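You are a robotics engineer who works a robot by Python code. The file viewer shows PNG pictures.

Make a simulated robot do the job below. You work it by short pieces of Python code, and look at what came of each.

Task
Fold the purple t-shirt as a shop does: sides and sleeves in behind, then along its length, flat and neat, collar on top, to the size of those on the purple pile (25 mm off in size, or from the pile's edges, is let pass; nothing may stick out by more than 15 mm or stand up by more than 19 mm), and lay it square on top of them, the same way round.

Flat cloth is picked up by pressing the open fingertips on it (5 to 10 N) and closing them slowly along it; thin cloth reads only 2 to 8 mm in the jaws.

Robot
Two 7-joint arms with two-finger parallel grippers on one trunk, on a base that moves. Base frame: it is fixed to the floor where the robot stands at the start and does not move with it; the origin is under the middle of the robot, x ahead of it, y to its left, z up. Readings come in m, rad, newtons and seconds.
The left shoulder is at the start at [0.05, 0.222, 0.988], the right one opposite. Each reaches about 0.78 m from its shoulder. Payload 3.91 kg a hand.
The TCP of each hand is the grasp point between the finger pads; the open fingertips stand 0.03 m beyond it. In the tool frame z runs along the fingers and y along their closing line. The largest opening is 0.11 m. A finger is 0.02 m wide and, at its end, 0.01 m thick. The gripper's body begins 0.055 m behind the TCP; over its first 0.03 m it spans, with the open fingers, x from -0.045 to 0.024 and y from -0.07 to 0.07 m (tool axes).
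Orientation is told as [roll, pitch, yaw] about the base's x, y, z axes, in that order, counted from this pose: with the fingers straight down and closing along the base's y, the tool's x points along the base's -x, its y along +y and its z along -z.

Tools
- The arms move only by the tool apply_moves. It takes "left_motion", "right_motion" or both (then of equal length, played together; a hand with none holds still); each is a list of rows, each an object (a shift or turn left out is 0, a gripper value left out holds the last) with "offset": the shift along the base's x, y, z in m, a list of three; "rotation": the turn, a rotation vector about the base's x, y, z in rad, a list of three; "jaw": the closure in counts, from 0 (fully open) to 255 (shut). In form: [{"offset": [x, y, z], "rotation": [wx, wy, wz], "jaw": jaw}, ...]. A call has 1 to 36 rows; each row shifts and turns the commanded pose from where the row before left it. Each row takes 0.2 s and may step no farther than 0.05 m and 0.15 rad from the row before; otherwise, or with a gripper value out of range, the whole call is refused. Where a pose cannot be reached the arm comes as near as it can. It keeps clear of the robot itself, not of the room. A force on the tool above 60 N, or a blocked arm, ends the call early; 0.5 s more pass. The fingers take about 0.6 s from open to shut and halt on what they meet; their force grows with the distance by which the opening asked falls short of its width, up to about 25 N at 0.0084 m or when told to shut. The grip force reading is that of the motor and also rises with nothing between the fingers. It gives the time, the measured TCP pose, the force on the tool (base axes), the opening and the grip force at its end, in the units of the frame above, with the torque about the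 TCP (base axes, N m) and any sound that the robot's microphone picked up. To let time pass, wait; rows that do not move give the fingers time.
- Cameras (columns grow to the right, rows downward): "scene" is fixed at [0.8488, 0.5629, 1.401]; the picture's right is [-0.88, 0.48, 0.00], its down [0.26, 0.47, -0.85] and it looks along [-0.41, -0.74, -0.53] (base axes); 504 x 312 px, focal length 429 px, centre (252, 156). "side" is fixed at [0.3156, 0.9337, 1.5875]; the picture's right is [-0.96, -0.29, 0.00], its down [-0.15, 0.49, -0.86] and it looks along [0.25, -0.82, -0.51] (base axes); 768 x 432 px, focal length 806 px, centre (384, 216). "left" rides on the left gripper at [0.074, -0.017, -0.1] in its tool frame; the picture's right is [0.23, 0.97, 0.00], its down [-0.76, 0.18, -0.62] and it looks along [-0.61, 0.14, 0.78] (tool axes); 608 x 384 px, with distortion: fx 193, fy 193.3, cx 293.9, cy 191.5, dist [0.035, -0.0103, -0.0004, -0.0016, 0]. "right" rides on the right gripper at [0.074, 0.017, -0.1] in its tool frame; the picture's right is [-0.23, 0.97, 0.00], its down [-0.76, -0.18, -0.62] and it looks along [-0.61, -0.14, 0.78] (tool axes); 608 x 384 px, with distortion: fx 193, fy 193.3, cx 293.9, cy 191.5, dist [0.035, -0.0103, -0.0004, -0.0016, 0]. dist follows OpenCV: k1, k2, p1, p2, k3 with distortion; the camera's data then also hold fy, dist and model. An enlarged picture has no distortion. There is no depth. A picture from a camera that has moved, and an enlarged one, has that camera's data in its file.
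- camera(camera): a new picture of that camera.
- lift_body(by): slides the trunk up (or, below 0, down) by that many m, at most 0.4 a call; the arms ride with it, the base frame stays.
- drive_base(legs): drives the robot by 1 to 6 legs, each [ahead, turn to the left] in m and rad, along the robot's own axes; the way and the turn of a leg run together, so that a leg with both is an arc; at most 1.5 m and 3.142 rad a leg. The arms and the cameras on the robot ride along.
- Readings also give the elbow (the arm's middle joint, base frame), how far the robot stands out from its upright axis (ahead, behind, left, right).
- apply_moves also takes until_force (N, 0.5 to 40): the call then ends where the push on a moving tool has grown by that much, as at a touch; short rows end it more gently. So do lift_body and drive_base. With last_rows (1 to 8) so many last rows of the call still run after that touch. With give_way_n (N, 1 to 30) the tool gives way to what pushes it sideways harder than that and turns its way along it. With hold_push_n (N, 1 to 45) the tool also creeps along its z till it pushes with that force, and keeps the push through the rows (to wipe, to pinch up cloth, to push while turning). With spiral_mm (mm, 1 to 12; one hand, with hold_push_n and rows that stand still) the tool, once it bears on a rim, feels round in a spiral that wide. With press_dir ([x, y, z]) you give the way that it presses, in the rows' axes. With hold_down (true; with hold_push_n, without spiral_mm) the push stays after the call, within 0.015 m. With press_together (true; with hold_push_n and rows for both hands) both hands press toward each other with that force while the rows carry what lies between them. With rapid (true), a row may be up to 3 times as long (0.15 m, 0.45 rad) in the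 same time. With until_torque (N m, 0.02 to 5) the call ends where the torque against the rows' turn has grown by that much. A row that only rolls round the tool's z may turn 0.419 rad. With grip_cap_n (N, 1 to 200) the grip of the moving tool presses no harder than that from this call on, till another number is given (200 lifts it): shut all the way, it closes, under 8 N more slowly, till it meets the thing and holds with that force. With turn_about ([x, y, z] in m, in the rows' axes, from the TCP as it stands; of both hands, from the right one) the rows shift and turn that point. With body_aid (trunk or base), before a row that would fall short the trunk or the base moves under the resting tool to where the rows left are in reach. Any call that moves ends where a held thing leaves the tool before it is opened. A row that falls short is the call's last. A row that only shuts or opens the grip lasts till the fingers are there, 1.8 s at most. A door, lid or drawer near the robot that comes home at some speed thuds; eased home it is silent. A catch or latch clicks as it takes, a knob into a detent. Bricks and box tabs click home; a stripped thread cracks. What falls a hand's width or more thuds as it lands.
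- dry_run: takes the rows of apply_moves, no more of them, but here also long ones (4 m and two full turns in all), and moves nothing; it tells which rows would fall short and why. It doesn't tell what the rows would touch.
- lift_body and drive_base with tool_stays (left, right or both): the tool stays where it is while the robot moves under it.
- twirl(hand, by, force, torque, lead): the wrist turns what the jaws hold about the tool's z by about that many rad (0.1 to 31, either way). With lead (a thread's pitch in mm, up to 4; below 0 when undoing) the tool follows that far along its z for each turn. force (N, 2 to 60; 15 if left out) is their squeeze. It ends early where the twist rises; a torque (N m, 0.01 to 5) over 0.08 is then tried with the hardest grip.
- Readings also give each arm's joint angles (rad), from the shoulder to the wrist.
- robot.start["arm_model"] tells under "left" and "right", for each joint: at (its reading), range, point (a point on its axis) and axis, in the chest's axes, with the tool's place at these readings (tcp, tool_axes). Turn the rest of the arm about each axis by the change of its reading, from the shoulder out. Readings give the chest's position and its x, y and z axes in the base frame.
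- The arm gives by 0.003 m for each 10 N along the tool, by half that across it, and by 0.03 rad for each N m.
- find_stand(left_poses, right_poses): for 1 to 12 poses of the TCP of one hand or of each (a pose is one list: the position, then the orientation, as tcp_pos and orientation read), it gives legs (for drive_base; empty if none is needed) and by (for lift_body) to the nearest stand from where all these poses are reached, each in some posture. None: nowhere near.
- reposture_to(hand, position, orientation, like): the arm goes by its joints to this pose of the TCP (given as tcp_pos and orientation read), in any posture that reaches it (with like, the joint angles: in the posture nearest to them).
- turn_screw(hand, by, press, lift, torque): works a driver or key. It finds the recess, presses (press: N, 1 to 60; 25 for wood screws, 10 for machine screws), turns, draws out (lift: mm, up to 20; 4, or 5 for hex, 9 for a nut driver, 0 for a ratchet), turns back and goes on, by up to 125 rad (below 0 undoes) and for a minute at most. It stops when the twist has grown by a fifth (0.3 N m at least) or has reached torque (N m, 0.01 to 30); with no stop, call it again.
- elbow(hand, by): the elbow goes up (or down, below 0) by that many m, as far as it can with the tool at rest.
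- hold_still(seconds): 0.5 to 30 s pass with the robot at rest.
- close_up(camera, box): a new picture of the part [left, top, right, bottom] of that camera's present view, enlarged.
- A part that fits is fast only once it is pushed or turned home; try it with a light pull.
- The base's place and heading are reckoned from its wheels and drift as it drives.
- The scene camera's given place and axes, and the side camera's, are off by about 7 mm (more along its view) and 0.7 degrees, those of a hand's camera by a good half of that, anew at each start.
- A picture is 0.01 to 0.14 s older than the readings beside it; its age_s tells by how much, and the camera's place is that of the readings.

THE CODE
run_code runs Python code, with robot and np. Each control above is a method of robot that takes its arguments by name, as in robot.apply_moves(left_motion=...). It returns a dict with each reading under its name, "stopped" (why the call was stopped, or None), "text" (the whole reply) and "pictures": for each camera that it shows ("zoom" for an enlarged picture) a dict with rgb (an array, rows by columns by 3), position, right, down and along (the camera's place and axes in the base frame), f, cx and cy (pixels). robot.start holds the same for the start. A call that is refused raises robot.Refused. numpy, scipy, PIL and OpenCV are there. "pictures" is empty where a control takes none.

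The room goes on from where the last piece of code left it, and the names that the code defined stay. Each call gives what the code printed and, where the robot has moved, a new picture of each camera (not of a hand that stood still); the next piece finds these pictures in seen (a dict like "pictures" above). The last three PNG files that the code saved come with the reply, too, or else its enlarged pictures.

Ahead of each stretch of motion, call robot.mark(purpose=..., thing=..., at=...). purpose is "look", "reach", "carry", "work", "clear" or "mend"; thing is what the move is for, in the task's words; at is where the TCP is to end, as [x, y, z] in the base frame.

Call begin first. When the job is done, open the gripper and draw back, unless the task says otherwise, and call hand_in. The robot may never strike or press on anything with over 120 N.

Request:
begin()

```text
The code runs in /workdir/runs/start0.
time_s: 0.0
left_tcp_pos: [0.4892, 0.2151, 1.1025]
left_orientation: [-0.002, -0.002, 0.002]
left_force: [0.0, 0.0, 0.0]
left_wrist_torque: [0.0, 0.0, 0.0]
left_gripper_width: 0.1102
left_gripper_force: 0.1
left_joint angles: [2.489, 0.367, -2.286, 0.99, -0.728, 1.826, -2.723]
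left_elbow: [0.232, 0.315, 1.205]
right_tcp_pos: [0.3123, -0.1384, 1.13]
right_orientation: [0.002, 0.0, 0.0]
right_force: [0.0, 0.0, 0.0]
right_wrist_torque: [0.0, 0.0, 0.0]
right_gripper_width: 0.1102
right_gripper_force: 0.1
right_joint angles: [2.749, 0.557, -1.955, 1.627, -0.59, 1.838, -2.133]
right_elbow: [0.157, -0.364, 1.227]
trunk travel left (down, up): [-0.23, 0.253]
robot x, y, heading: [-0.0002, 0.0024, 0.002]
stands out: [0.53, 0.29, 0.39, 0.43]
chest position: [0.0, 0.0, 0.9878]
chest axes: [[1.0, 0.0, 0.0], [0.0, 1.0, 0.0], [0.0, 0.0, 1.0]]
at 0 s; pictures: scene, right, left, side
```

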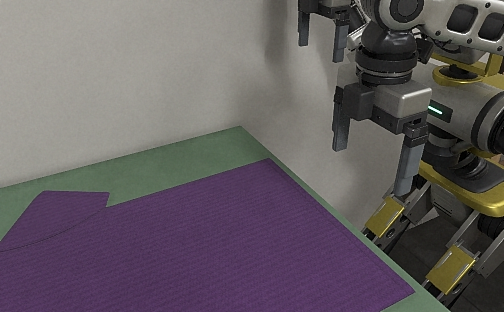

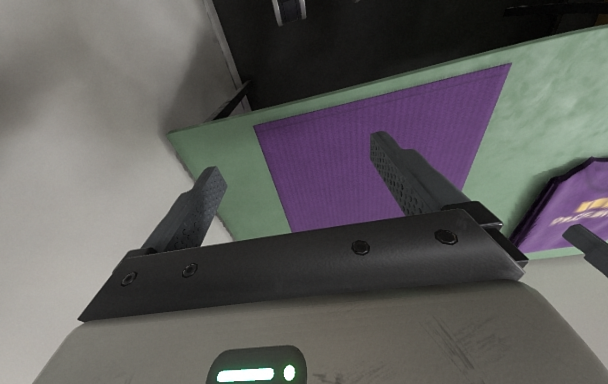

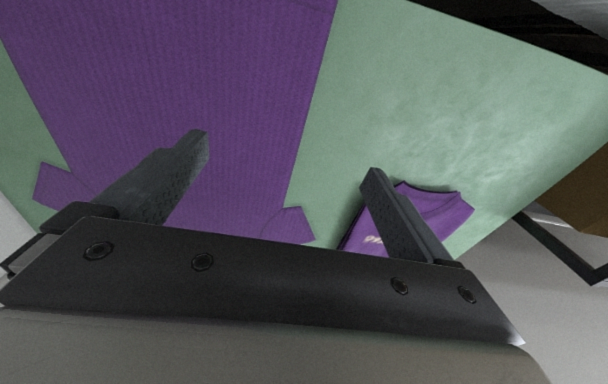

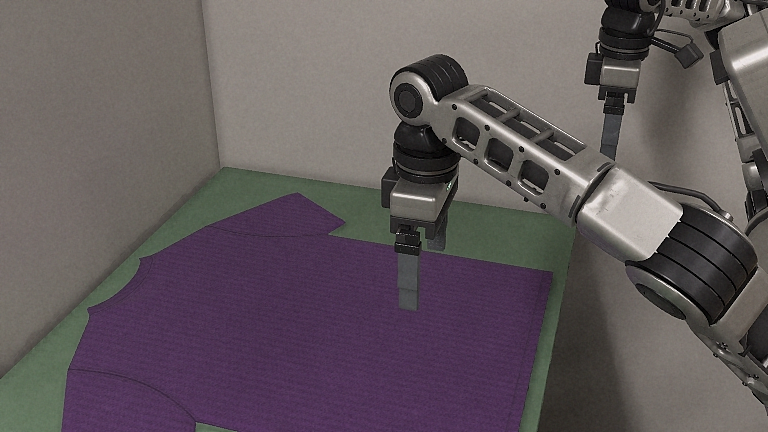

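```python
import numpy as np, cv2, json
from PIL import Image
s=robot.start
for k,v in s.items():
    if k not in('pictures','text'): print(k,v)
for k,p in s['pictures'].items():
    print(k,{a:(b if a!='rgb' else b.shape) for a,b in p.items()})
def save(p,name,sc=2):
    im=p['rgb'] if isinstance(p,dict) else p
    Image.fromarray(cv2.resize(im,None,fx=sc,fy=sc,interpolation=cv2.INTER_CUBIC)).save(name)
save(s['pictures']['left'],'l.png');save(s['pictures']['right'],'r.png');save(s['pictures']['side'],'s.png')
```

```text
stopped None
time_s 0.0
left_tcp_pos [0.4892, 0.2151, 1.1025]
left_orientation [-0.002, -0.002, 0.002]
left_force [0.0, 0.0, 0.0]
left_wrist_torque [0.0, 0.0, 0.0]
left_gripper_width 0.1102
left_gripper_force 0.1
left_joint angles [2.489, 0.367, -2.286, 0.99, -0.728, 1.826, -2.723]
left_elbow [0.232, 0.315, 1.205]
right_tcp_pos [0.3123, -0.1384, 1.13]
right_orientation [0.002, 0.0, 0.0]
right_force [0.0, 0.0, 0.0]
right_wrist_torque [0.0, 0.0, 0.0]
right_gripper_width 0.1102
right_gripper_force 0.1
right_joint angles [2.749, 0.557, -1.955, 1.627, -0.59, 1.838, -2.133]
right_elbow [0.157, -0.364, 1.227]
trunk travel left (down, up) [-0.23, 0.253]
robot x, y, heading [-0.0002, 0.0024, 0.002]
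stands out [0.53, 0.29, 0.39, 0.43]
chest position [0.0, 0.0, 0.9878]
chest axes [[1.0, 0.0, 0.0], [0.0, 1.0, 0.0], [0.0, 0.0, 1.0]]
arm_model {'left': {'at': [2.48919, 0.36617, -2.28638, 0.9896, -0.7285, 1.82579, -2.72202], 'range': [[-1.15192, 2.96706], [-0.40143, 2.56563], [-2.56563, 2.56563], [0.03491, 2.51327], [-2.86234, 2.86234], [-2.00713, 2.00713], [-3.00197, 3.00197]], 'point': [[0.05, 0.1578, 0.0], [0.05, 0.2222, 0.0], [0.1006, 0.2542, 0.0662], [0.2324, 0.3147, 0.2171], [0.3158, 0.2923, 0.255], [0.4889, 0.2154, 0.3047], [0.489, 0.2153, 0.2497]], 'axis': [[0.0, -1.0, 0.0], [-0.7947, 0.0, 0.607], [-0.5668, -0.3581, -0.742], [0.4572, 0.6125, -0.6448], [-0.884, 0.3925, -0.254], [0.406, 0.9139, -0.0012], [-0.0012, 0.0018, 1.0]], 'slides': [False, False, False, False, False, False, False], 'tcp': [0.4892, 0.2151, 0.1147], 'tool_axes': [[-1.0, -0.0015, -0.0012], [-0.0015, 1.0, -0.0018], [0.0012, -0.0018, -1.0]]}, 'right': {'at': [2.74959, 0.55746, -1.95407, 1.62682, -0.59027, 1.83853, -2.13227], 'range': [[-1.15192, 2.96706], [-0.40143, 2.56563], [-2.56563, 2.56563], [0.03491, 2.51327], [-2.86234, 2.86234], [-2.00713, 2.00713], [-3.00197, 3.00197]], 'point': [[0.05, -0.1578, 0.0], [0.05, -0.2222, 0.0], [0.079, -0.2695, 0.07], [0.1572, -0.3639, 0.2396], [0.2116, -0.2984, 0.2801], [0.3123, -0.1387, 0.3322], [0.3123, -0.1386, 0.2772]], 'axis': [[0.0, -1.0, 0.0], [0.9241, 0.0, -0.3821], [0.3243, -0.529, 0.7842], [-0.7815, 0.3173, 0.5372], [0.514, 0.8155, 0.266], [-0.8461, 0.533, 0.0008], [0.0002, 0.0017, -1.0]], 'slides': [False, False, False, False, False, False, False], 'tcp': [0.3123, -0.1384, 0.1422], 'tool_axes': [[-1.0, 0.0007, -0.0002], [0.0007, 1.0, 0.0017], [0.0002, 0.0017, -1.0]]}}
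scene {'position': array([0.8488, 0.5629, 1.401 ]), 'right': array([-0.876 ,  0.4823,  0.    ]), 'down': array([ 0.2578,  0.4683, -0.8451]), 'along': array([-0.4076, -0.7403, -0.5346]), 'f': 428.6, 'cx': 252.0, 'cy': 156.0, 'age_s': 0.028, 'rgb': (312, 504, 3)}
right {'position': array([ 0.2385, -0.1218,  1.231 ]), 'right': array([0.227 , 0.9739, 0.0014]), 'down': array([ 0.761 , -0.1782,  0.6239]), 'along': array([ 0.6078, -0.1404, -0.7815]), 'f': 193.0, 'cx': 293.9, 'cy': 191.5, 'fy': 193.3, 'dist': array([ 0.035 , -0.0103, -0.0004, -0.0016,  0.    ]), 'model': 'radial', 'age_s': 0.038, 'rgb': (384, 608, 3)}
left {'position': array([0.4157, 0.1983, 1.2028]), 'right': array([-0.2297,  0.9733, -0.003 ]), 'down': array([0.7599, 0.1812, 0.6242]), 'along': array([ 0.6082,  0.1411, -0.7812]), 'f': 193.0, 'cx': 293.9, 'cy': 191.5, 'fy': 193.3, 'dist': array([ 0.035 , -0.0103, -0.0004, -0.0016,  0.    ]), 'model': 'radial', 'age_s': 0.04, 'rgb': (384, 608, 3)}
side {'position': array([0.3156, 0.9337, 1.5875]), 'right': array([-0.9582, -0.2861,  0.    ]), 'down': array([-0.1462,  0.4896, -0.8596]), 'along': array([ 0.2459, -0.8237, -0.511 ]), 'f': 806.1, 'cx': 384.0, 'cy': 216.0, 'age_s': 0.036, 'rgb': (432, 768, 3)}
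at 0 s; pictures: l.png, r.png, s.png
```

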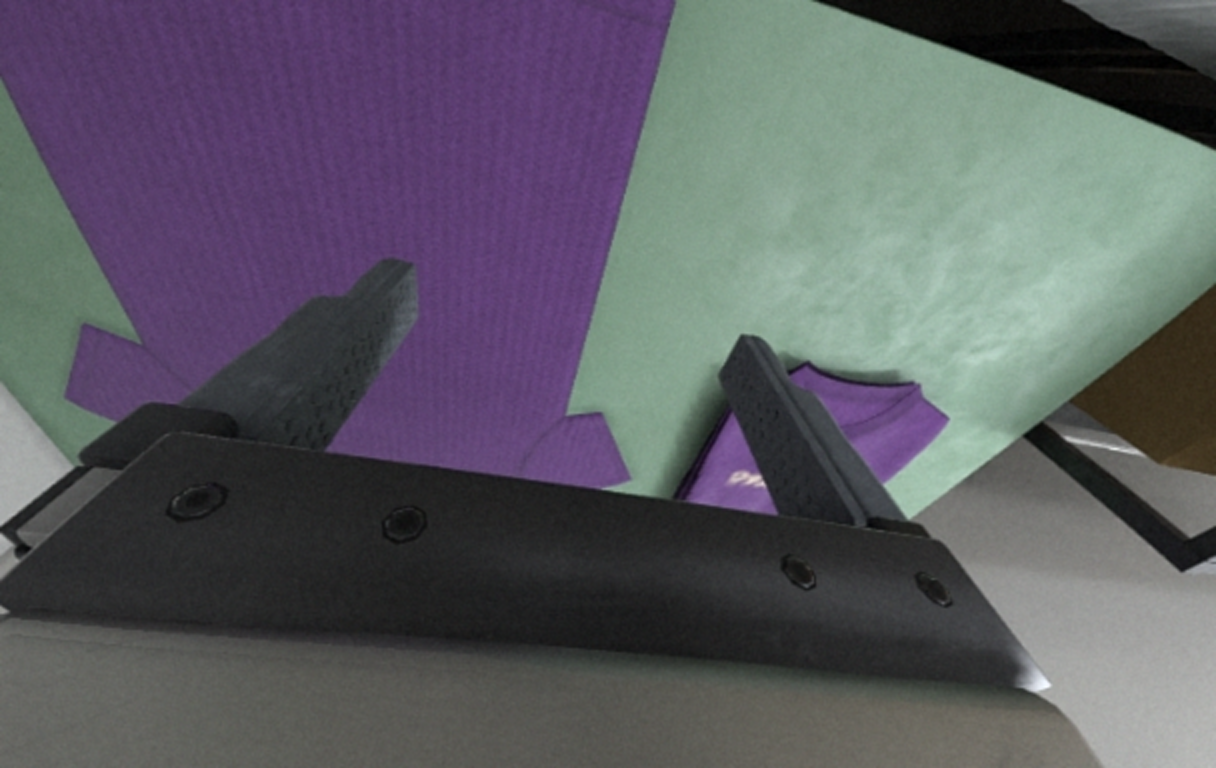

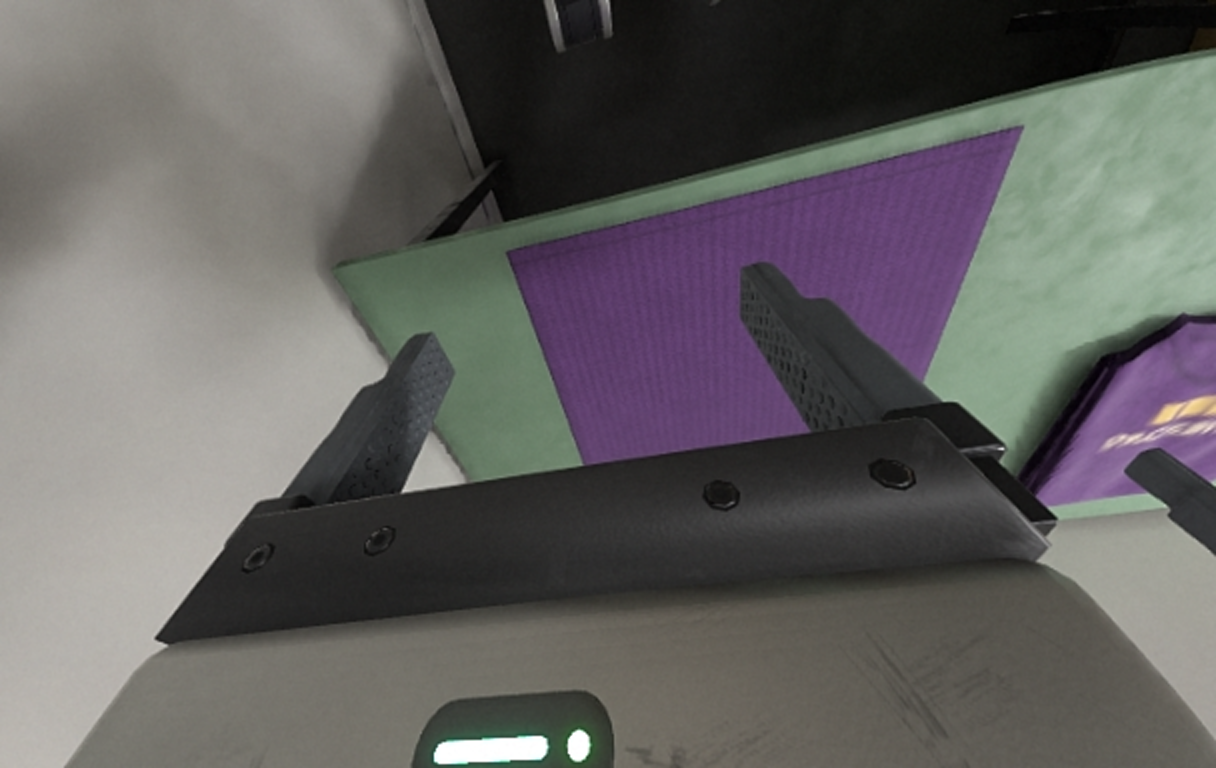

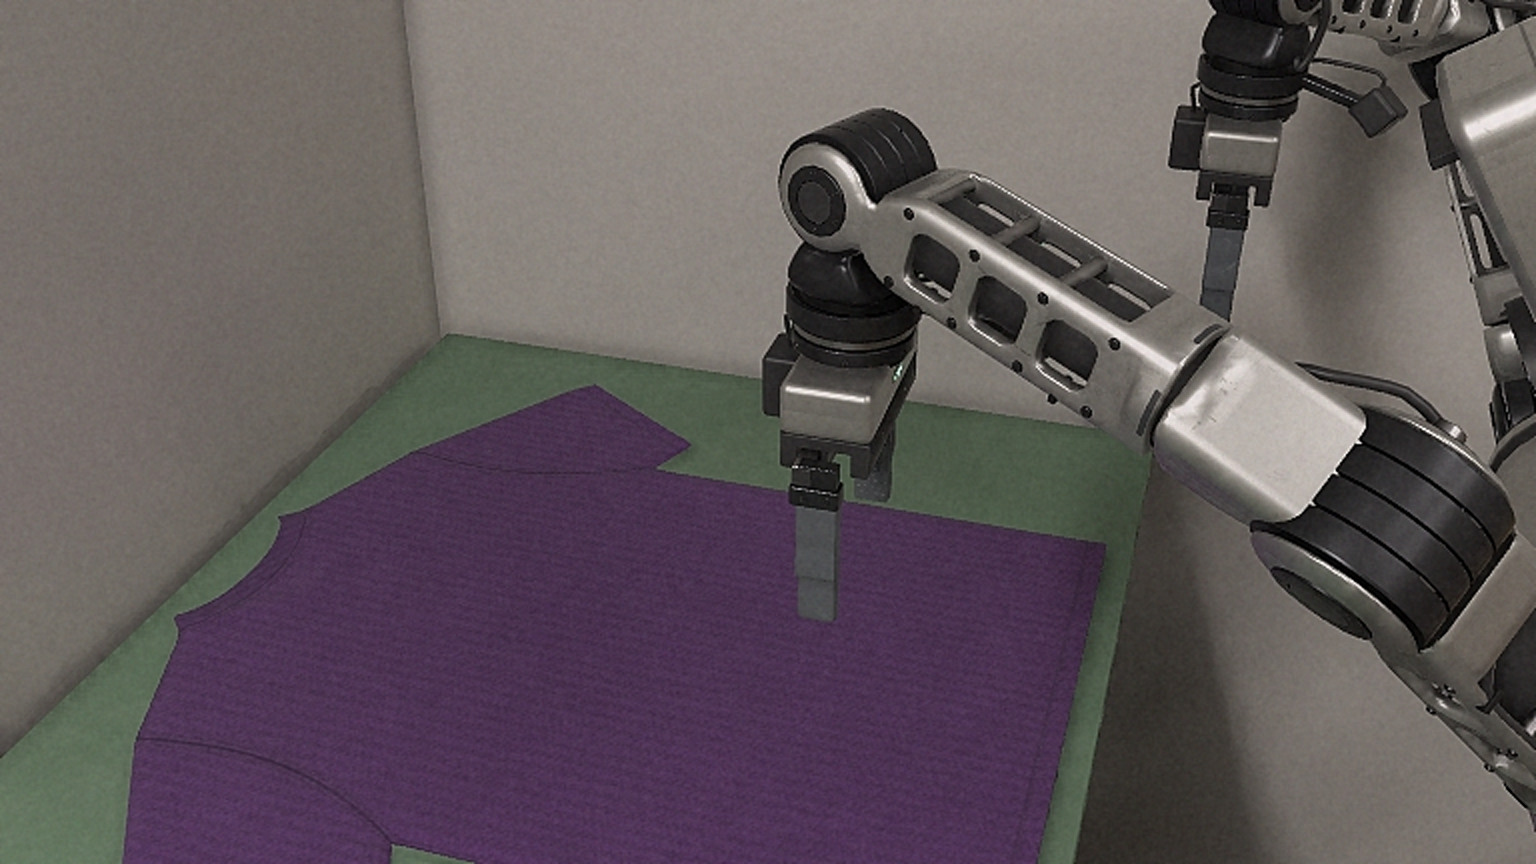

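```python
def ray(p,u,v):
    if 'dist' in p and p.get('dist') is not None:
        K=np.array([[p['f'],0,p['cx']],[0,p.get('fy',p['f']),p['cy']],[0,0,1.]])
        x,y=cv2.undistortPointsIter(np.array([[[u,v]]],float),K,np.array(p['dist'],float),None,None,(3,50,1e-9))[0,0]
    else: x,y=(u-p['cx'])/p['f'],(v-p['cy'])/p['f']
    d=x*np.array(p['right'])+y*np.array(p['down'])+np.array(p['along'])
    return np.array(p['position'],float),d/np.linalg.norm(d)
def onz(p,u,v,z):
    o,d=ray(p,u,v); return o+d*(z-o[2])/d[2]
def proj(p,P):
    P=np.asarray(P,float); q=P-np.array(p['position'])
    z=q@np.array(p['along']); x=q@np.array(p['right'])/z; y=q@np.array(p['down'])/z
    if p.get('dist') is not None:
        k1,k2,p1,p2,k3=p['dist']; r2=x*x+y*y; c=1+k1*r2+k2*r2**2+k3*r2**3
        xd=x*c+2*p1*x*y+p2*(r2+2*x*x); yd=y*c+p1*(r2+2*y*y)+2*p2*x*y
        bad=r2>4.5
        x,y=np.where(bad,1e4,xd),np.where(bad,1e4,yd)
    u=p['f']*x+p['cx']; v=p.get('fy',p['f'])*y+p['cy']
    return np.stack([np.where(z>0,u,-1e4),np.where(z>0,v,-1e4)],-1)
def tri(obs):
    A=np.zeros((3,3));b=np.zeros(3)
    for p,u,v in obs:
        o,d=ray(p,u,v);M=np.eye(3)-np.outer(d,d);A+=M;b+=M@o
    X=np.linalg.solve(A,b)
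    return X,[np.round(proj(p,X)-[u,v],1) for p,u,v in obs]
P0=s['pictures']
print(tri([(P0['scene'],269,158),(P0['side'],552.5,271.5),(P0['right'],254,126)]))
print(tri([(P0['scene'],415,292),(P0['right'],511,63.5)]))
print('table corner',tri([(P0['scene'],240,126),(P0['right'],167.5,133)]))
print('sleeve',tri([(P0['scene'],109,193),(P0['side'],345,222),(P0['left'],41.5,162)]))
print('sleeve',tri([(P0['scene'],43,191),(P0['side'],297.5,192.5),(P0['left'],33,199)]))
print('pit',tri([(P0['scene'],107,207),(P0['side'],328,234.5),(P0['left'],70,171)]))
print('pitL',tri([(P0['side'],196,421.5),(P0['left'],283,208)]))
```

```text
(array([ 0.36440105, -0.23696318,  0.80488647]), [array([-2.1, -0.3]), array([ 0.3, -1.4]), array([ 1.4, -2.8])])
(array([0.3664994 , 0.2580175 , 0.80656946]), [array([-3.5,  0.2]), array([ 4. , -3.1])])
table corner (array([ 0.34152244, -0.43674876,  0.79961676]), [array([-0.8, -0.6]), array([ 0.7, -1.2])])
sleeve (array([ 0.75770152, -0.28448198,  0.81143222]), [array([-0.9, -2.9]), array([-1.1, -2.8]), array([ 7. , -2.8])])
sleeve (array([ 0.88733829, -0.36515568,  0.81107295]), [array([-0.1, -2.9]), array([-1.9, -2.6]), array([ 5.6, -3. ])])
pit (array([ 0.77381237, -0.23924987,  0.80810974]), [array([-1.2, -2.7]), array([-0.5, -2.8]), array([ 6.4, -2.6])])
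pitL (array([0.78252633, 0.25430302, 0.80712444]), [array([-2.1, -2.8]), array([ 0.7, -1.5])])
at 0 s; pictures: none, as the robot has not moved
```

```python
ZT=0.802
def ortho(p,z=None,xr=(0.25,1.25),yr=(-0.55,1.15),res=0.0015,grid=True,gs=0.1):
    z=ZT if z is None else z
    xs=np.arange(xr[1],xr[0],-res); ys=np.arange(yr[1],yr[0],-res)
    X,Y=np.meshgrid(xs,ys,indexing='ij')
    uv=proj(p,np.stack([X,Y,np.full_like(X,z)],-1)).astype(np.float32)
    im=cv2.remap(np.ascontiguousarray(p['rgb']),uv[...,0],uv[...,1],cv2.INTER_CUBIC)
    if grid:
        ov=im.copy()
        for x in np.arange(np.ceil(xr[0]/gs-1e-6)*gs,xr[1],gs):
            r=int(round((xr[1]-x)/res)); cv2.line(ov,(0,r),(im.shape[1],r),(255,255,0),1); cv2.putText(im,'%.2f'%x,(2,r-2),0,0.4,(255,255,0),1); cv2.putText(ov,'%.2f'%x,(2,r-2),0,0.4,(255,255,0),1)
        for y in np.arange(np.ceil(yr[0]/gs-1e-6)*gs,yr[1],gs):
            c=int(round((yr[1]-y)/res)); cv2.line(ov,(c,0),(c,im.shape[0]),(255,255,0),1); cv2.putText(im,'%.2f'%y,(c+2,12),0,0.4,(255,255,0),1); cv2.putText(ov,'%.2f'%y,(c+2,12),0,0.4,(255,255,0),1)
        im=cv2.addWeighted(im,0.7,ov,0.3,0)
    return im
save(ortho(P0['left']),'l.png',1);save(ortho(P0['right']),'r.png',1);save(ortho(P0['side']),'s.png',1)
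```

```text
at 0 s; pictures: l.png, r.png, s.png
```

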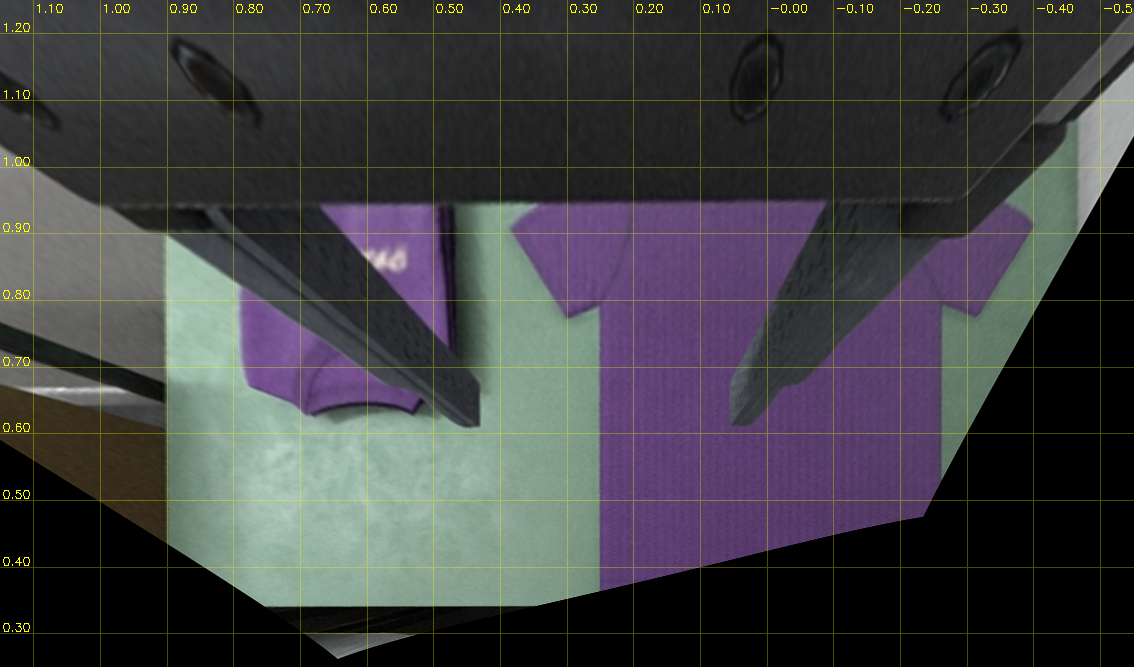

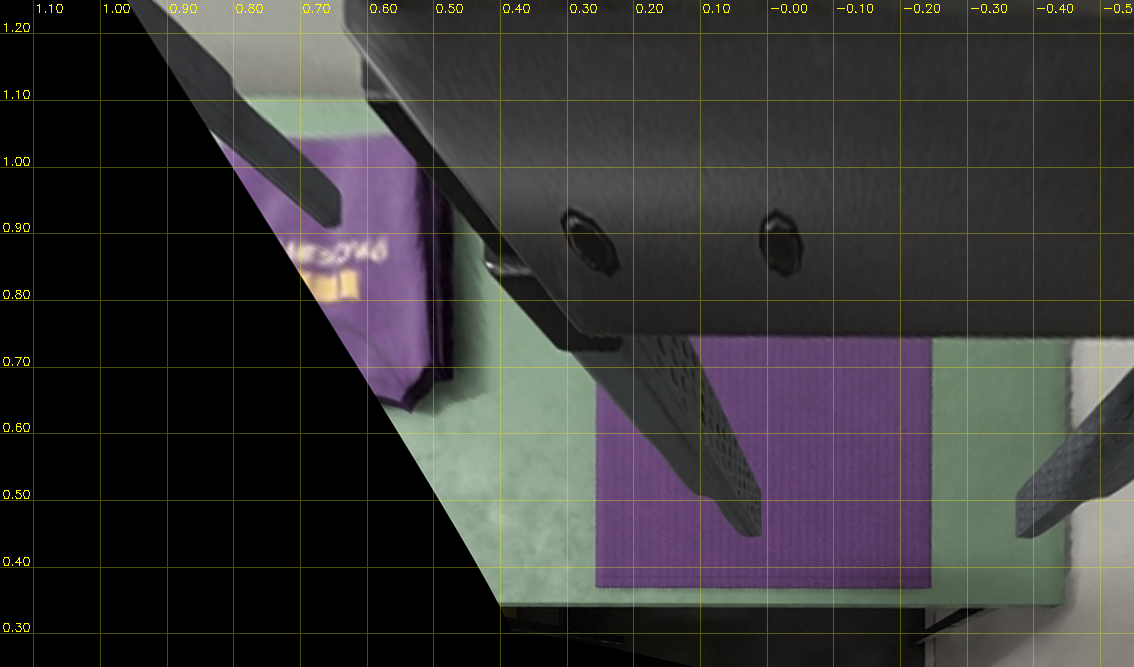

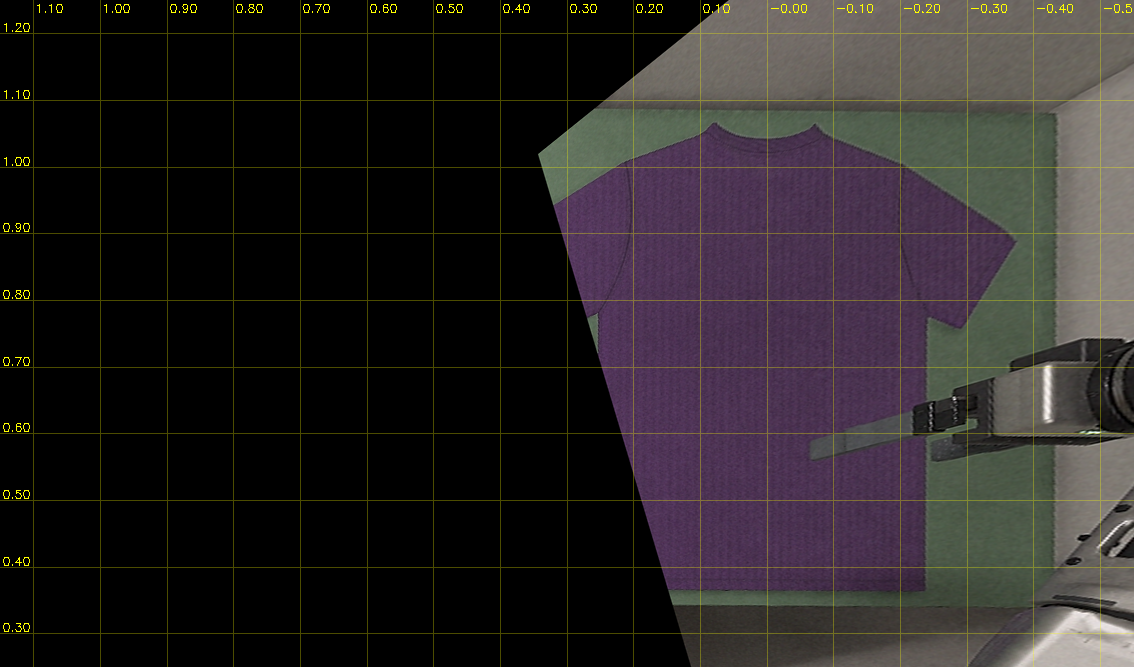

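```python
zl=robot.close_up(camera='left',box=[325,160,495,270])['pictures']['zoom']
zr=robot.close_up(camera='right',box=[488,140,608,275])['pictures']['zoom']
for z in(zl,zr): print({a:(b if a!='rgb' else b.shape) for a,b in z.items()})
save(zl,'zl.png',2);save(zr,'zr.png',2)
```

```text
{'position': array([0.4157, 0.1983, 1.2028]), 'right': array([-0.2297,  0.9733, -0.003 ]), 'down': array([0.7599, 0.1812, 0.6242]), 'along': array([ 0.6082,  0.1411, -0.7812]), 'f': 677.2, 'cx': -96.3, 'cy': 110.2, 'age_s': 0.04, 'rgb': (384, 608, 3)}
{'position': array([ 0.2385, -0.1218,  1.231 ]), 'right': array([0.227 , 0.9739, 0.0014]), 'down': array([ 0.761 , -0.1782,  0.6239]), 'along': array([ 0.6078, -0.1404, -0.7815]), 'f': 557.4, 'cx': -334.7, 'cy': 145.5, 'age_s': 0.038, 'rgb': (384, 608, 3)}
at 0 s; pictures: zl.png, zr.png
```

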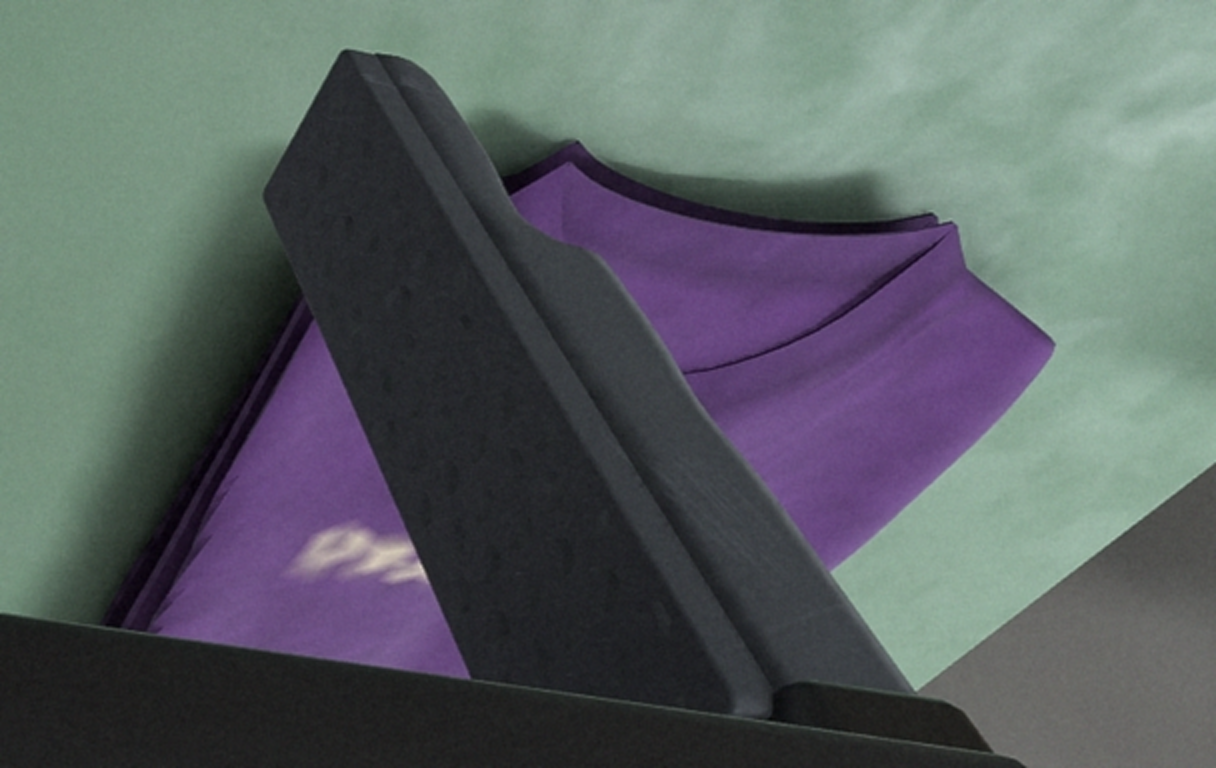

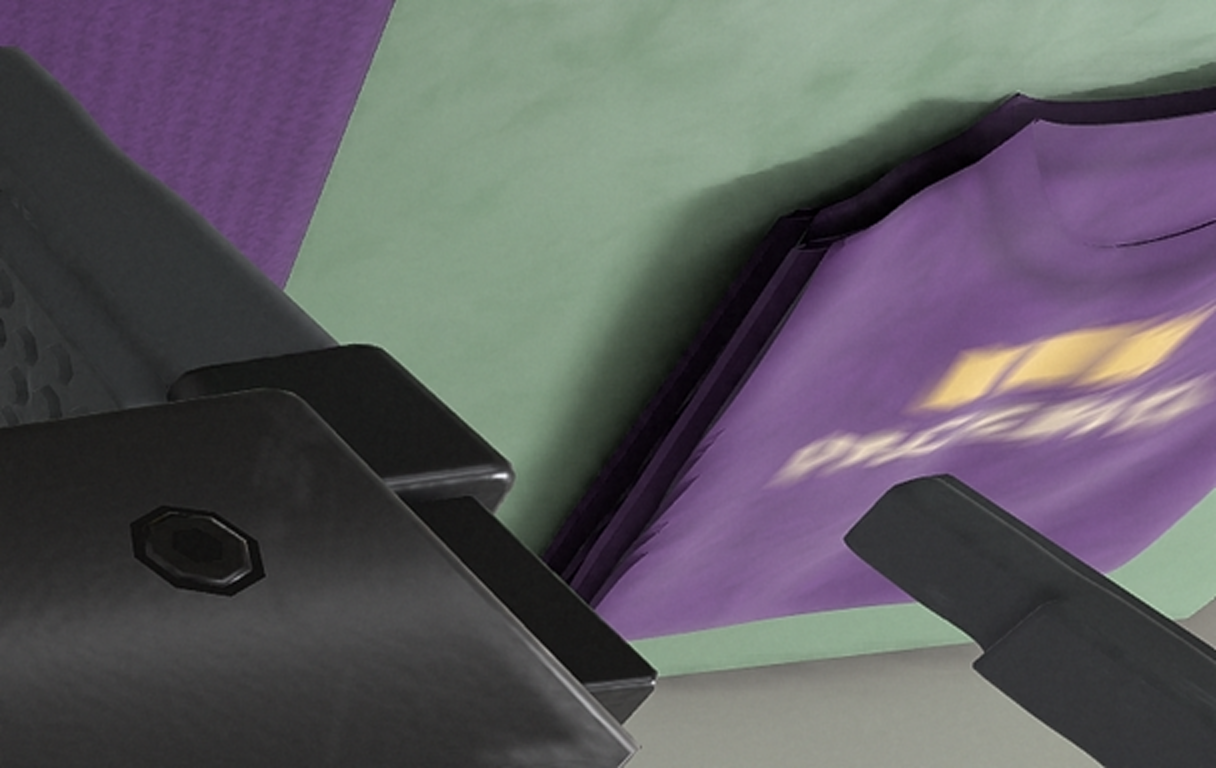

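```python
print(tri([(zl,571/2,162/2),(zr,1037/2,121/2)]))
print(tri([(zl,577/2,142/2),(zr,1019/2,94/2)]))
for z in (0.83,0.84,0.85):
    print(z,[np.round(onz(zl,u/2,v/2,z)[:2],3) for u,v in[(571,162),(955,224),(1055,345),(835,570),(315,320),(150,630)]])
    print(z,[np.round(onz(zr,u/2,v/2,z)[:2],3) for u,v in[(1037,121),(830,245),(595,608),(630,640),(910,603),(1110,570),(1215,490)]])
a=ortho(zl,0.84,(0.5,1.15),(0.35,0.95),0.001,gs=0.05);b=ortho(zr,0.84,(0.5,1.15),(0.35,0.95),0.001,gs=0.05)
save(np.hstack([a,b]),'o.png',1)
```

```text
(array([0.6233015 , 0.51289496, 0.82845065]), [array([-2.1,  1.6]), array([ 2.2, -1.7])])
(array([0.62510573, 0.52651452, 0.80906406]), [array([-1.3,  1. ]), array([ 1.3, -1. ])])
0.83 [array([0.621, 0.512]), array([0.614, 0.659]), array([0.655, 0.739]), array([0.793, 0.753]), array([0.708, 0.461]), array([0.906, 0.476])]
0.83 [array([0.623, 0.51 ]), array([0.678, 0.464]), array([0.958, 0.486]), array([1.   , 0.522]), array([0.996, 0.667]), array([0.985, 0.76 ]), array([0.915, 0.763])]
0.84 [array([0.615, 0.504]), array([0.608, 0.647]), array([0.649, 0.725]), array([0.783, 0.738]), array([0.7  , 0.454]), array([0.893, 0.469])]
0.84 [array([0.614, 0.494]), array([0.667, 0.45 ]), array([0.94 , 0.471]), array([0.981, 0.506]), array([0.977, 0.647]), array([0.967, 0.738]), array([0.899, 0.741])]
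0.85 [array([0.61 , 0.495]), array([0.603, 0.634]), array([0.642, 0.71 ]), array([0.773, 0.723]), array([0.693, 0.447]), array([0.88 , 0.461])]
0.85 [array([0.604, 0.478]), array([0.656, 0.435]), array([0.922, 0.456]), array([0.962, 0.49 ]), array([0.958, 0.627]), array([0.948, 0.716]), array([0.882, 0.719])]
at 0 s; pictures: o.png
```

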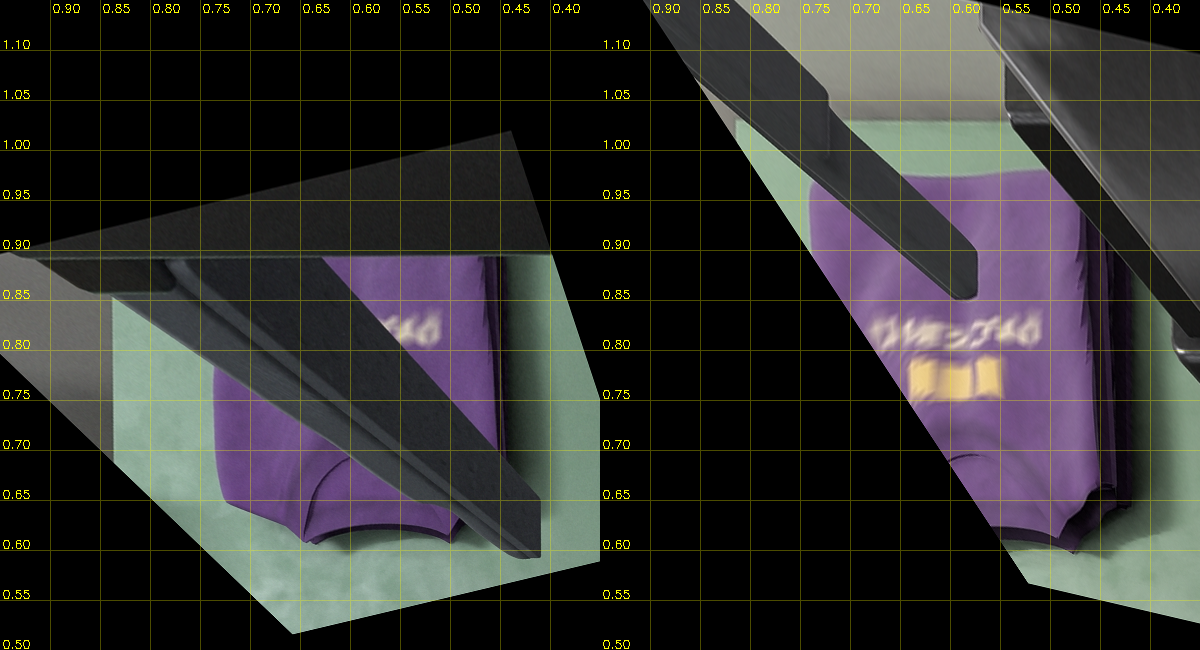

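```python
def fs(l=None,r=None):
    kw={}
    if l: kw['left_poses']=l
    if r: kw['right_poses']=r
    try:
        o=robot.find_stand(**kw); return o['text']
    except Exception as e: return str(e)
for x in (0.6,0.7,0.8,0.9,1.0):
    for pit in (0,-0.5,-0.9):
        print(x,pit,fs(r=[[x,-0.2,0.83,0,pit,0]]))
z1=robot.close_up(camera='scene',box=[330,110,504,312])['pictures']['zoom']
z2=robot.close_up(camera='right',box=[160,0,608,140])['pictures']['zoom']
z3=robot.close_up(camera='left',box=[400,0,608,300])['pictures']['zoom']
save(z1,'a.png',2);save(z2,'b.png',2);save(z3,'c.png',2)
```

```text
0.6 0 legs: [[0.075, 0.0]]
by: 0.0
0.6 -0.5 legs: []
by: 0.0
0.6 -0.9 legs: []
by: 0.0
0.7 0 legs: [[0.225, 0.0]]
by: 0.0
0.7 -0.5 legs: [[0.15, 0.0]]
by: 0.0
0.7 -0.9 legs: [[0.075, 0.0]]
by: 0.0
0.8 0 legs: [[0.225, 0.0], [0.0, 0.524]]
by: -0.1
0.8 -0.5 legs: [[0.225, 0.0]]
by: 0.0
0.8 -0.9 legs: [[0.15, 0.0]]
by: 0.0
0.9 0 legs: [[0.0, -0.321], [0.2372, 0.0], [0.0, 1.368]]
by: -0.1
0.9 -0.5 legs: [[0.225, 0.0], [0.0, 0.524]]
by: -0.1
0.9 -0.9 legs: [[0.225, 0.0]]
by: 0.0
1.0 0 legs: None
by: None
1.0 -0.5 legs: [[0.0, -0.321], [0.2372, 0.0], [0.0, 1.368]]
by: -0.1
1.0 -0.9 legs: [[0.225, 0.0], [0.0, 0.524]]
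by: -0.1
at 0 s; pictures: scene, side, a.png, b.png, c.png
```

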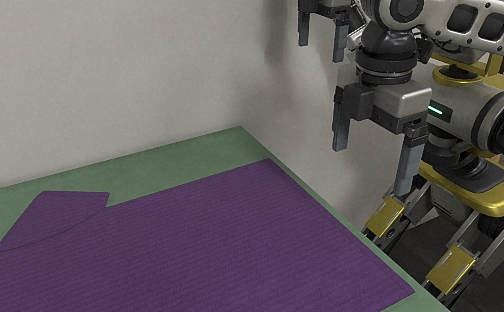

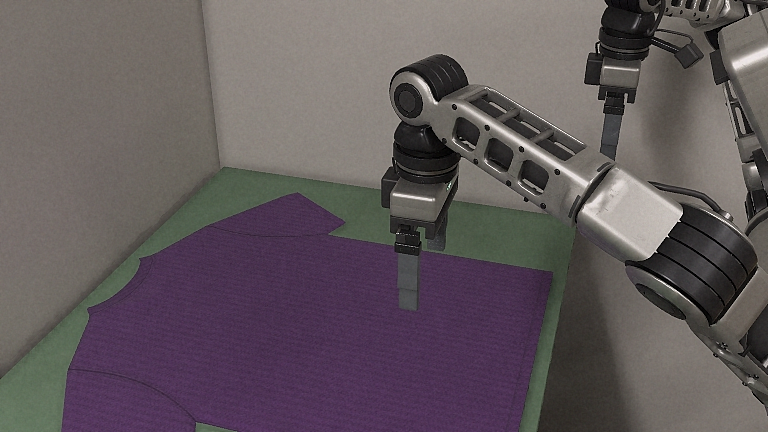

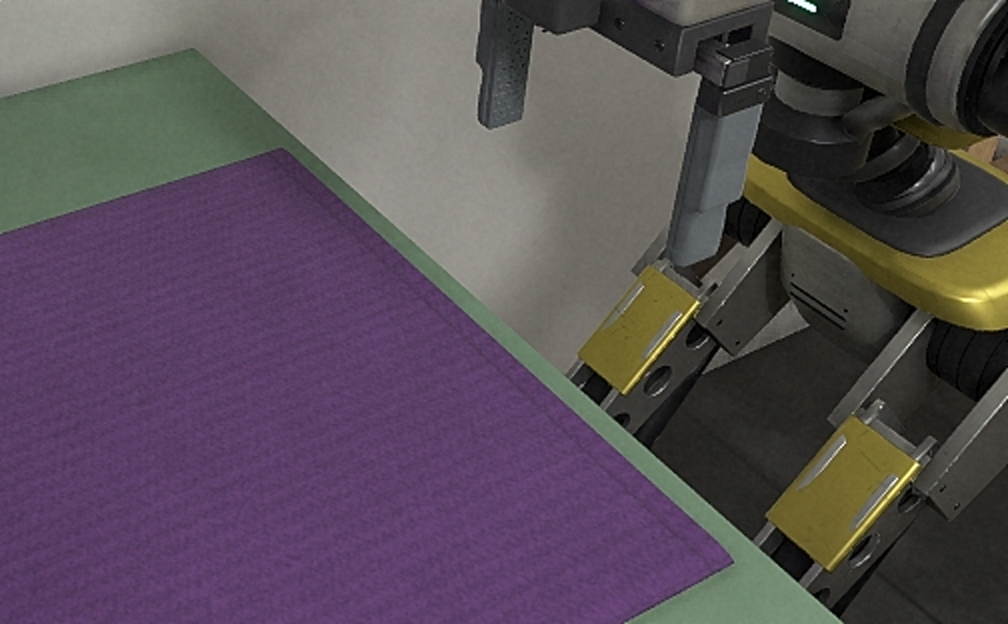

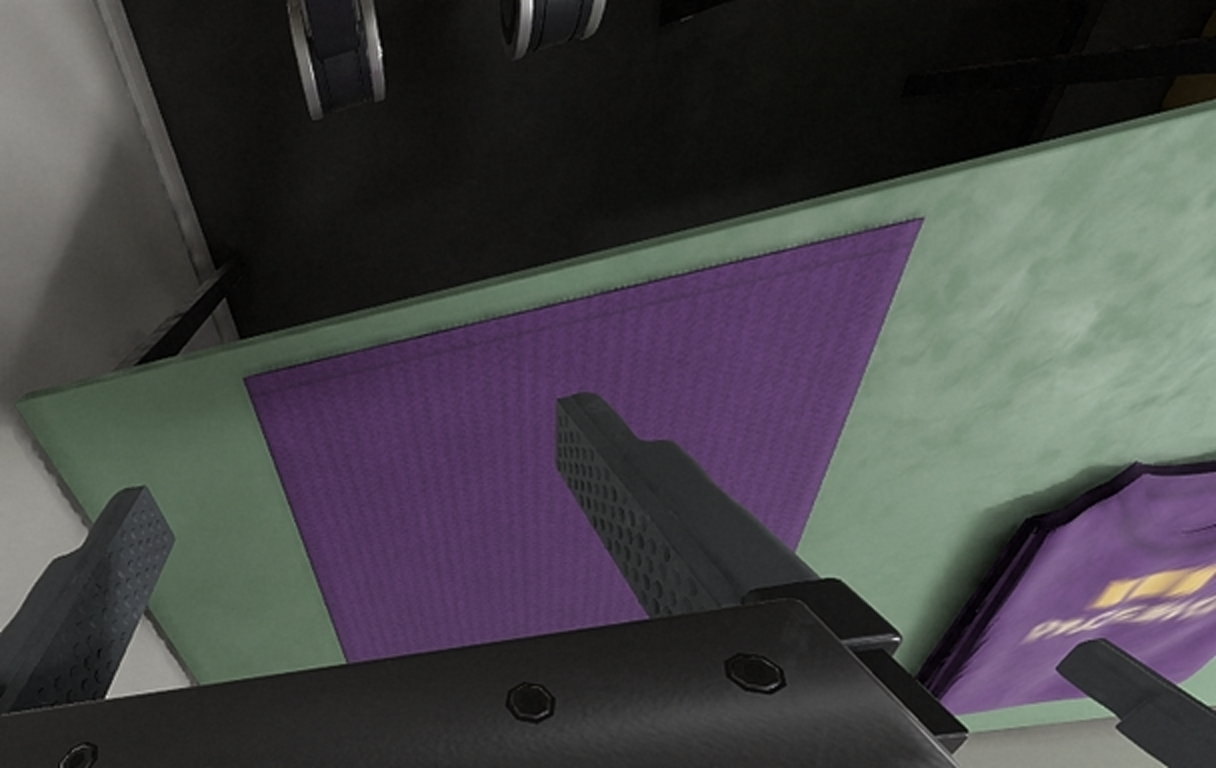

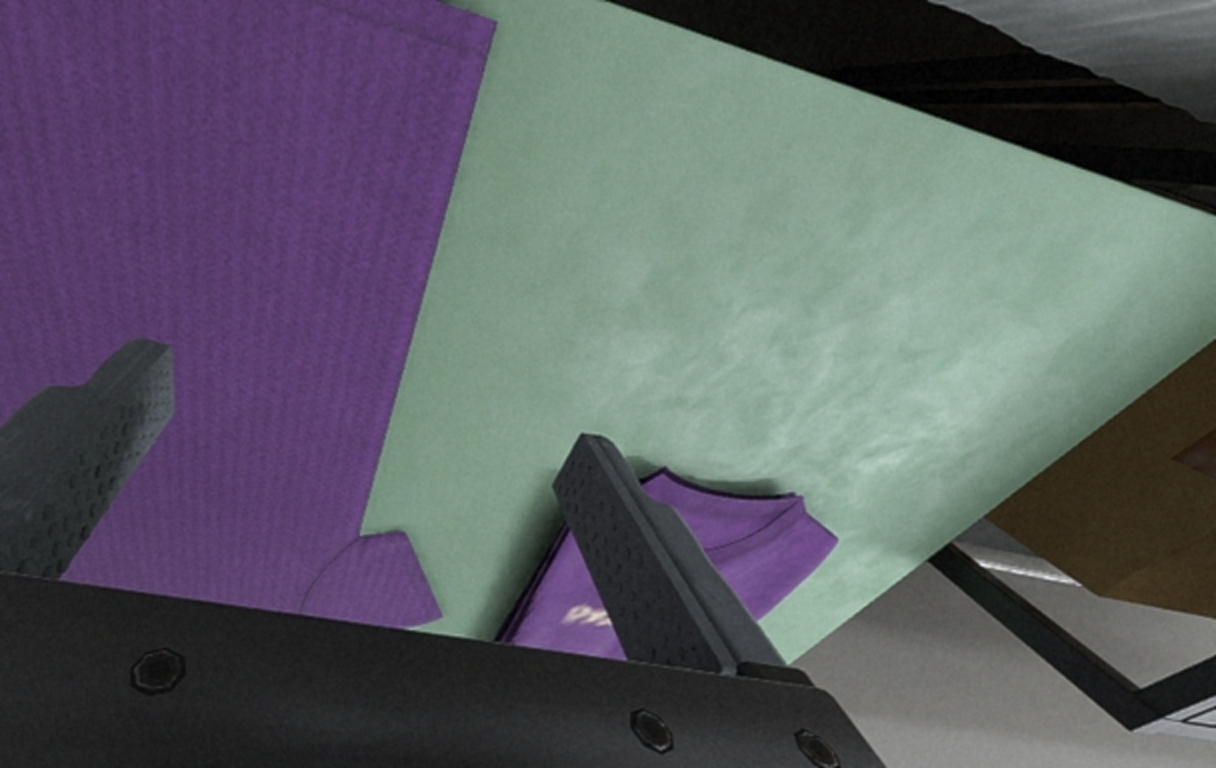

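```python
from scipy.spatial.transform import Rotation as Rot, Slerp
R0=np.diag([-1.,1,-1])
def ori2R(o): return Rot.from_euler('xyz',o).as_matrix()@R0
def R2ori(R): return Rot.from_matrix(R@R0.T).as_euler('xyz')
o=robot.dry_run(left_motion=[{'offset':[-0.2,-0.2,-0.2]},{'offset':[-0.15,0,-0.05]}],right_motion=[{'offset':[0.2,-0.1,-0.2]},{'offset':[0.2,0,-0.05]}])
print({k:v for k,v in o.items() if k!='text'});print(o['text'])
o=robot.dry_run(left_motion=[{'offset':[0,0,-0.1]}])
print(o['text'])
import time; t=time.time(); o=robot.dry_run(left_motion=[{'offset':[0,0,-0.01]}]*20); print(time.time()-t)
```

```text
{'stopped': None, 'left hand would fall short': "row 2 (row 2: the arm would meet the robot's body; short by 0.07 m and 0.0 rad; no clear posture reaches the last pose from here; it does with the base -0.1 m ahead and 0.0 to the left; it does with the tool turned by [0.0, 0.524, 0.0] rad about the base axes; with body_aid the robot looks for a place from which the rows are in reach)", 'right hand would fall short': 'row 2 (row 2: joint 7 at its end (1 is at the shoulder); short by 0.09 m and 0.0 rad; no clear posture reaches the last pose from here; it does with the base 0.2 m ahead and 0.0 to the left; with body_aid the robot looks for a place from which the rows are in reach)', 'pictures': {}}
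left hand would fall short: row 2 (row 2: the arm would meet the robot's body; short by 0.07 m and 0.0 rad; no clear posture reaches the last pose from here; it does with the base -0.1 m ahead and 0.0 to the left; it does with the tool turned by [0.0, 0.524, 0.0] rad about the base axes; with body_aid the robot looks for a place from which the rows are in reach)
right hand would fall short: row 2 (row 2: joint 7 at its end (1 is at the shoulder); short by 0.09 m and 0.0 rad; no clear posture reaches the last pose from here; it does with the base 0.2 m ahead and 0.0 to the left; with body_aid the robot looks for a place from which the rows are in reach)
every row is in reach
0.04978656768798828
at 0 s; pictures: scene, side
```

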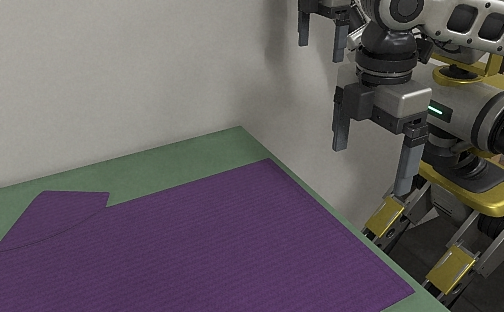

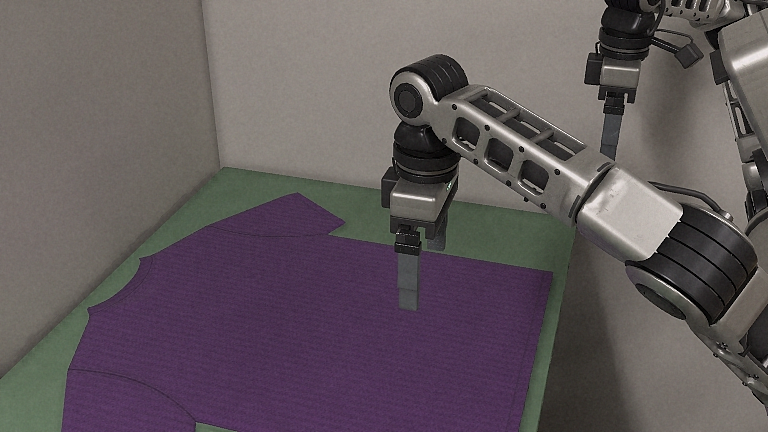

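```python
AM=s['arm_model']
def fk(h,q,full=False):
    m=AM[h]; R=np.eye(3); t=np.zeros(3); pts=[];axs=[]
    for i in range(7):
        a=np.array(m['axis'][i]);a=a/np.linalg.norm(a);p=np.array(m['point'][i])
        pts.append(R@p+t);axs.append(R@a)
        th=q[i]-m['at'][i]; K=np.array([[0,-a[2],a[1]],[a[2],0,-a[0]],[-a[1],a[0],0]])
        Ri=np.eye(3)+np.sin(th)*K+(1-np.cos(th))*K@K
        t=R@(p-Ri@p)+t; R=R@Ri
    P=R@np.array(m['tcp'])+t; Rt=R@np.array(m['tool_axes']).T
    return (P,Rt,np.array(pts),np.array(axs)) if full else (P,Rt)
def ik(h,P,R,q0,it=80):
    q=np.array(q0,float); rg=np.array(AM[h]['range']); lo,hi=rg[:,0]+0.03,rg[:,1]-0.03
    for _ in range(it):
        p,r,pts,axs=fk(h,q,True)
        e=np.r_[P-p,0.3*Rot.from_matrix(R@r.T).as_rotvec()]
        if np.linalg.norm(e)<2e-4: break
        J=np.vstack([np.cross(axs,p-pts).T,0.3*axs.T])
        dq=J.T@np.linalg.solve(J@J.T+1e-4*np.eye(6),e)
        blk=((q<=lo)&(dq<0))|((q>=hi)&(dq>0))
        if blk.any():
            J[:,blk]=0; dq=J.T@np.linalg.solve(J@J.T+1e-4*np.eye(6),e)
        n=np.abs(dq).max()
        q=np.clip(q+dq*min(1,0.3/max(n,1e-9)),lo,hi)
    return q,np.linalg.norm(e)
for h in('left','right'):
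    print(h,fk(h,s[h+'_joint angles']))
    print(np.round(fk(h,np.zeros(7),True)[2],3),np.round(fk(h,np.zeros(7))[1],2))
# how near can the hand come (base-relative), vertical tool, yaw 90 (camera to the side)
cur={h:(np.array(s[h+'_tcp_pos']),ori2R(s[h+'_orientation'])) for h in('left','right')}
def row(p0,R0_,p1,R1): return {'offset':[float(x) for x in p1-p0],'rotation':[float(x) for x in Rot.from_matrix(R1@R0_.T).as_rotvec()]}
for z in (0.83,0.73,0.63):
  for y in (0.1,0.0,-0.1,-0.22,-0.35):
    out=[]
    for x in (0.3,0.26,0.22,0.19,0.16,0.13,0.10):
        p0,r0=cur['right']; Rm=ori2R([0,0,-1.57]); pm=np.array([0.35,y,z])
        rows=[row(p0,r0,pm,Rm),row(pm,Rm,np.array([x,y,z]),Rm)]
        t=robot.dry_run(right_motion=rows)['text']
        out.append((x,'ok' if 'every' in t else t.split('(')[1][:40]))
    print(z,y,[a for a in out if a[1]=='ok'][-1:], [a for a in out if a[1]!='ok'][:1])
```

```text
left (array([0.48908315, 0.21518241, 0.11460153]), array([[-1.00000165e+00, -3.58161651e-04,  5.12810480e-04],
       [-3.57467668e-04,  9.99998627e-01, -2.84894883e-03],
       [-5.14493870e-04, -2.84733386e-03, -9.99998150e-01]]))
[[ 0.05   0.158  0.   ]
 [ 0.05   0.222  0.   ]
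 [ 0.05   0.222 -0.089]
 [ 0.07   0.222 -0.298]
 [ 0.05   0.222 -0.39 ]
 [ 0.05   0.222 -0.586]
 [ 0.05   0.222 -0.641]] [[-1. -0.  0.]
 [-0.  1. -0.]
 [-0. -0. -1.]]
right (array([ 0.31248454, -0.13832911,  0.14181478]), array([[-9.99999819e-01,  3.57340821e-04, -8.75984743e-04],
       [ 3.55758110e-04,  1.00000062e+00,  1.41988179e-03],
       [ 8.75299654e-04,  1.41942954e-03, -1.00000007e+00]]))
[[ 0.05  -0.158  0.   ]
 [ 0.05  -0.222  0.   ]
 [ 0.05  -0.222 -0.089]
 [ 0.07  -0.222 -0.298]
 [ 0.05  -0.222 -0.39 ]
 [ 0.05  -0.222 -0.586]
 [ 0.05  -0.222 -0.641]] [[-1.  0. -0.]
 [ 0.  1.  0.]
 [ 0.  0. -1.]]
0.83 0.1 [(0.19, 'ok')] [(0.16, "row 2: the arm would meet the robot's bo")]
0.83 0.0 [(0.19, 'ok')] [(0.16, "row 2: the arm would meet the robot's bo")]
0.83 -0.1 [(0.26, 'ok')] [(0.22, 'row 2: joint 4 at its end ')]
0.83 -0.22 [(0.3, 'ok')] [(0.26, 'row 2: joint 4 at its end ')]
0.83 -0.35 [(0.26, 'ok')] [(0.22, 'row 2: joint 4 at its end ')]
0.73 0.1 [(0.19, 'ok')] [(0.16, "row 2: the arm would meet the robot's bo")]
0.73 0.0 [(0.19, 'ok')] [(0.16, "row 2: the arm would meet the robot's bo")]
0.73 -0.1 [(0.22, 'ok')] [(0.19, 'row 2: joint 4 at its end ')]
0.73 -0.22 [(0.26, 'ok')] [(0.22, 'row 2: joint 4 at its end ')]
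0.73 -0.35 [(0.22, 'ok')] [(0.19, 'row 2: joint 4 at its end ')]
0.63 0.1 [(0.26, 'ok')] [(0.22, "row 2: the arm would meet the robot's bo")]
0.63 0.0 [(0.26, 'ok')] [(0.22, "row 2: the arm would meet the robot's bo")]
0.63 -0.1 [(0.26, 'ok')] [(0.22, "row 2: the arm would meet the robot's bo")]
0.63 -0.22 [(0.19, 'ok')] [(0.16, 'row 2: joint 4 at its end ')]
0.63 -0.35 [(0.13, 'ok')] [(0.1, 'row 2: joint 4 at its end ')]
at 0 s; pictures: scene, side
```

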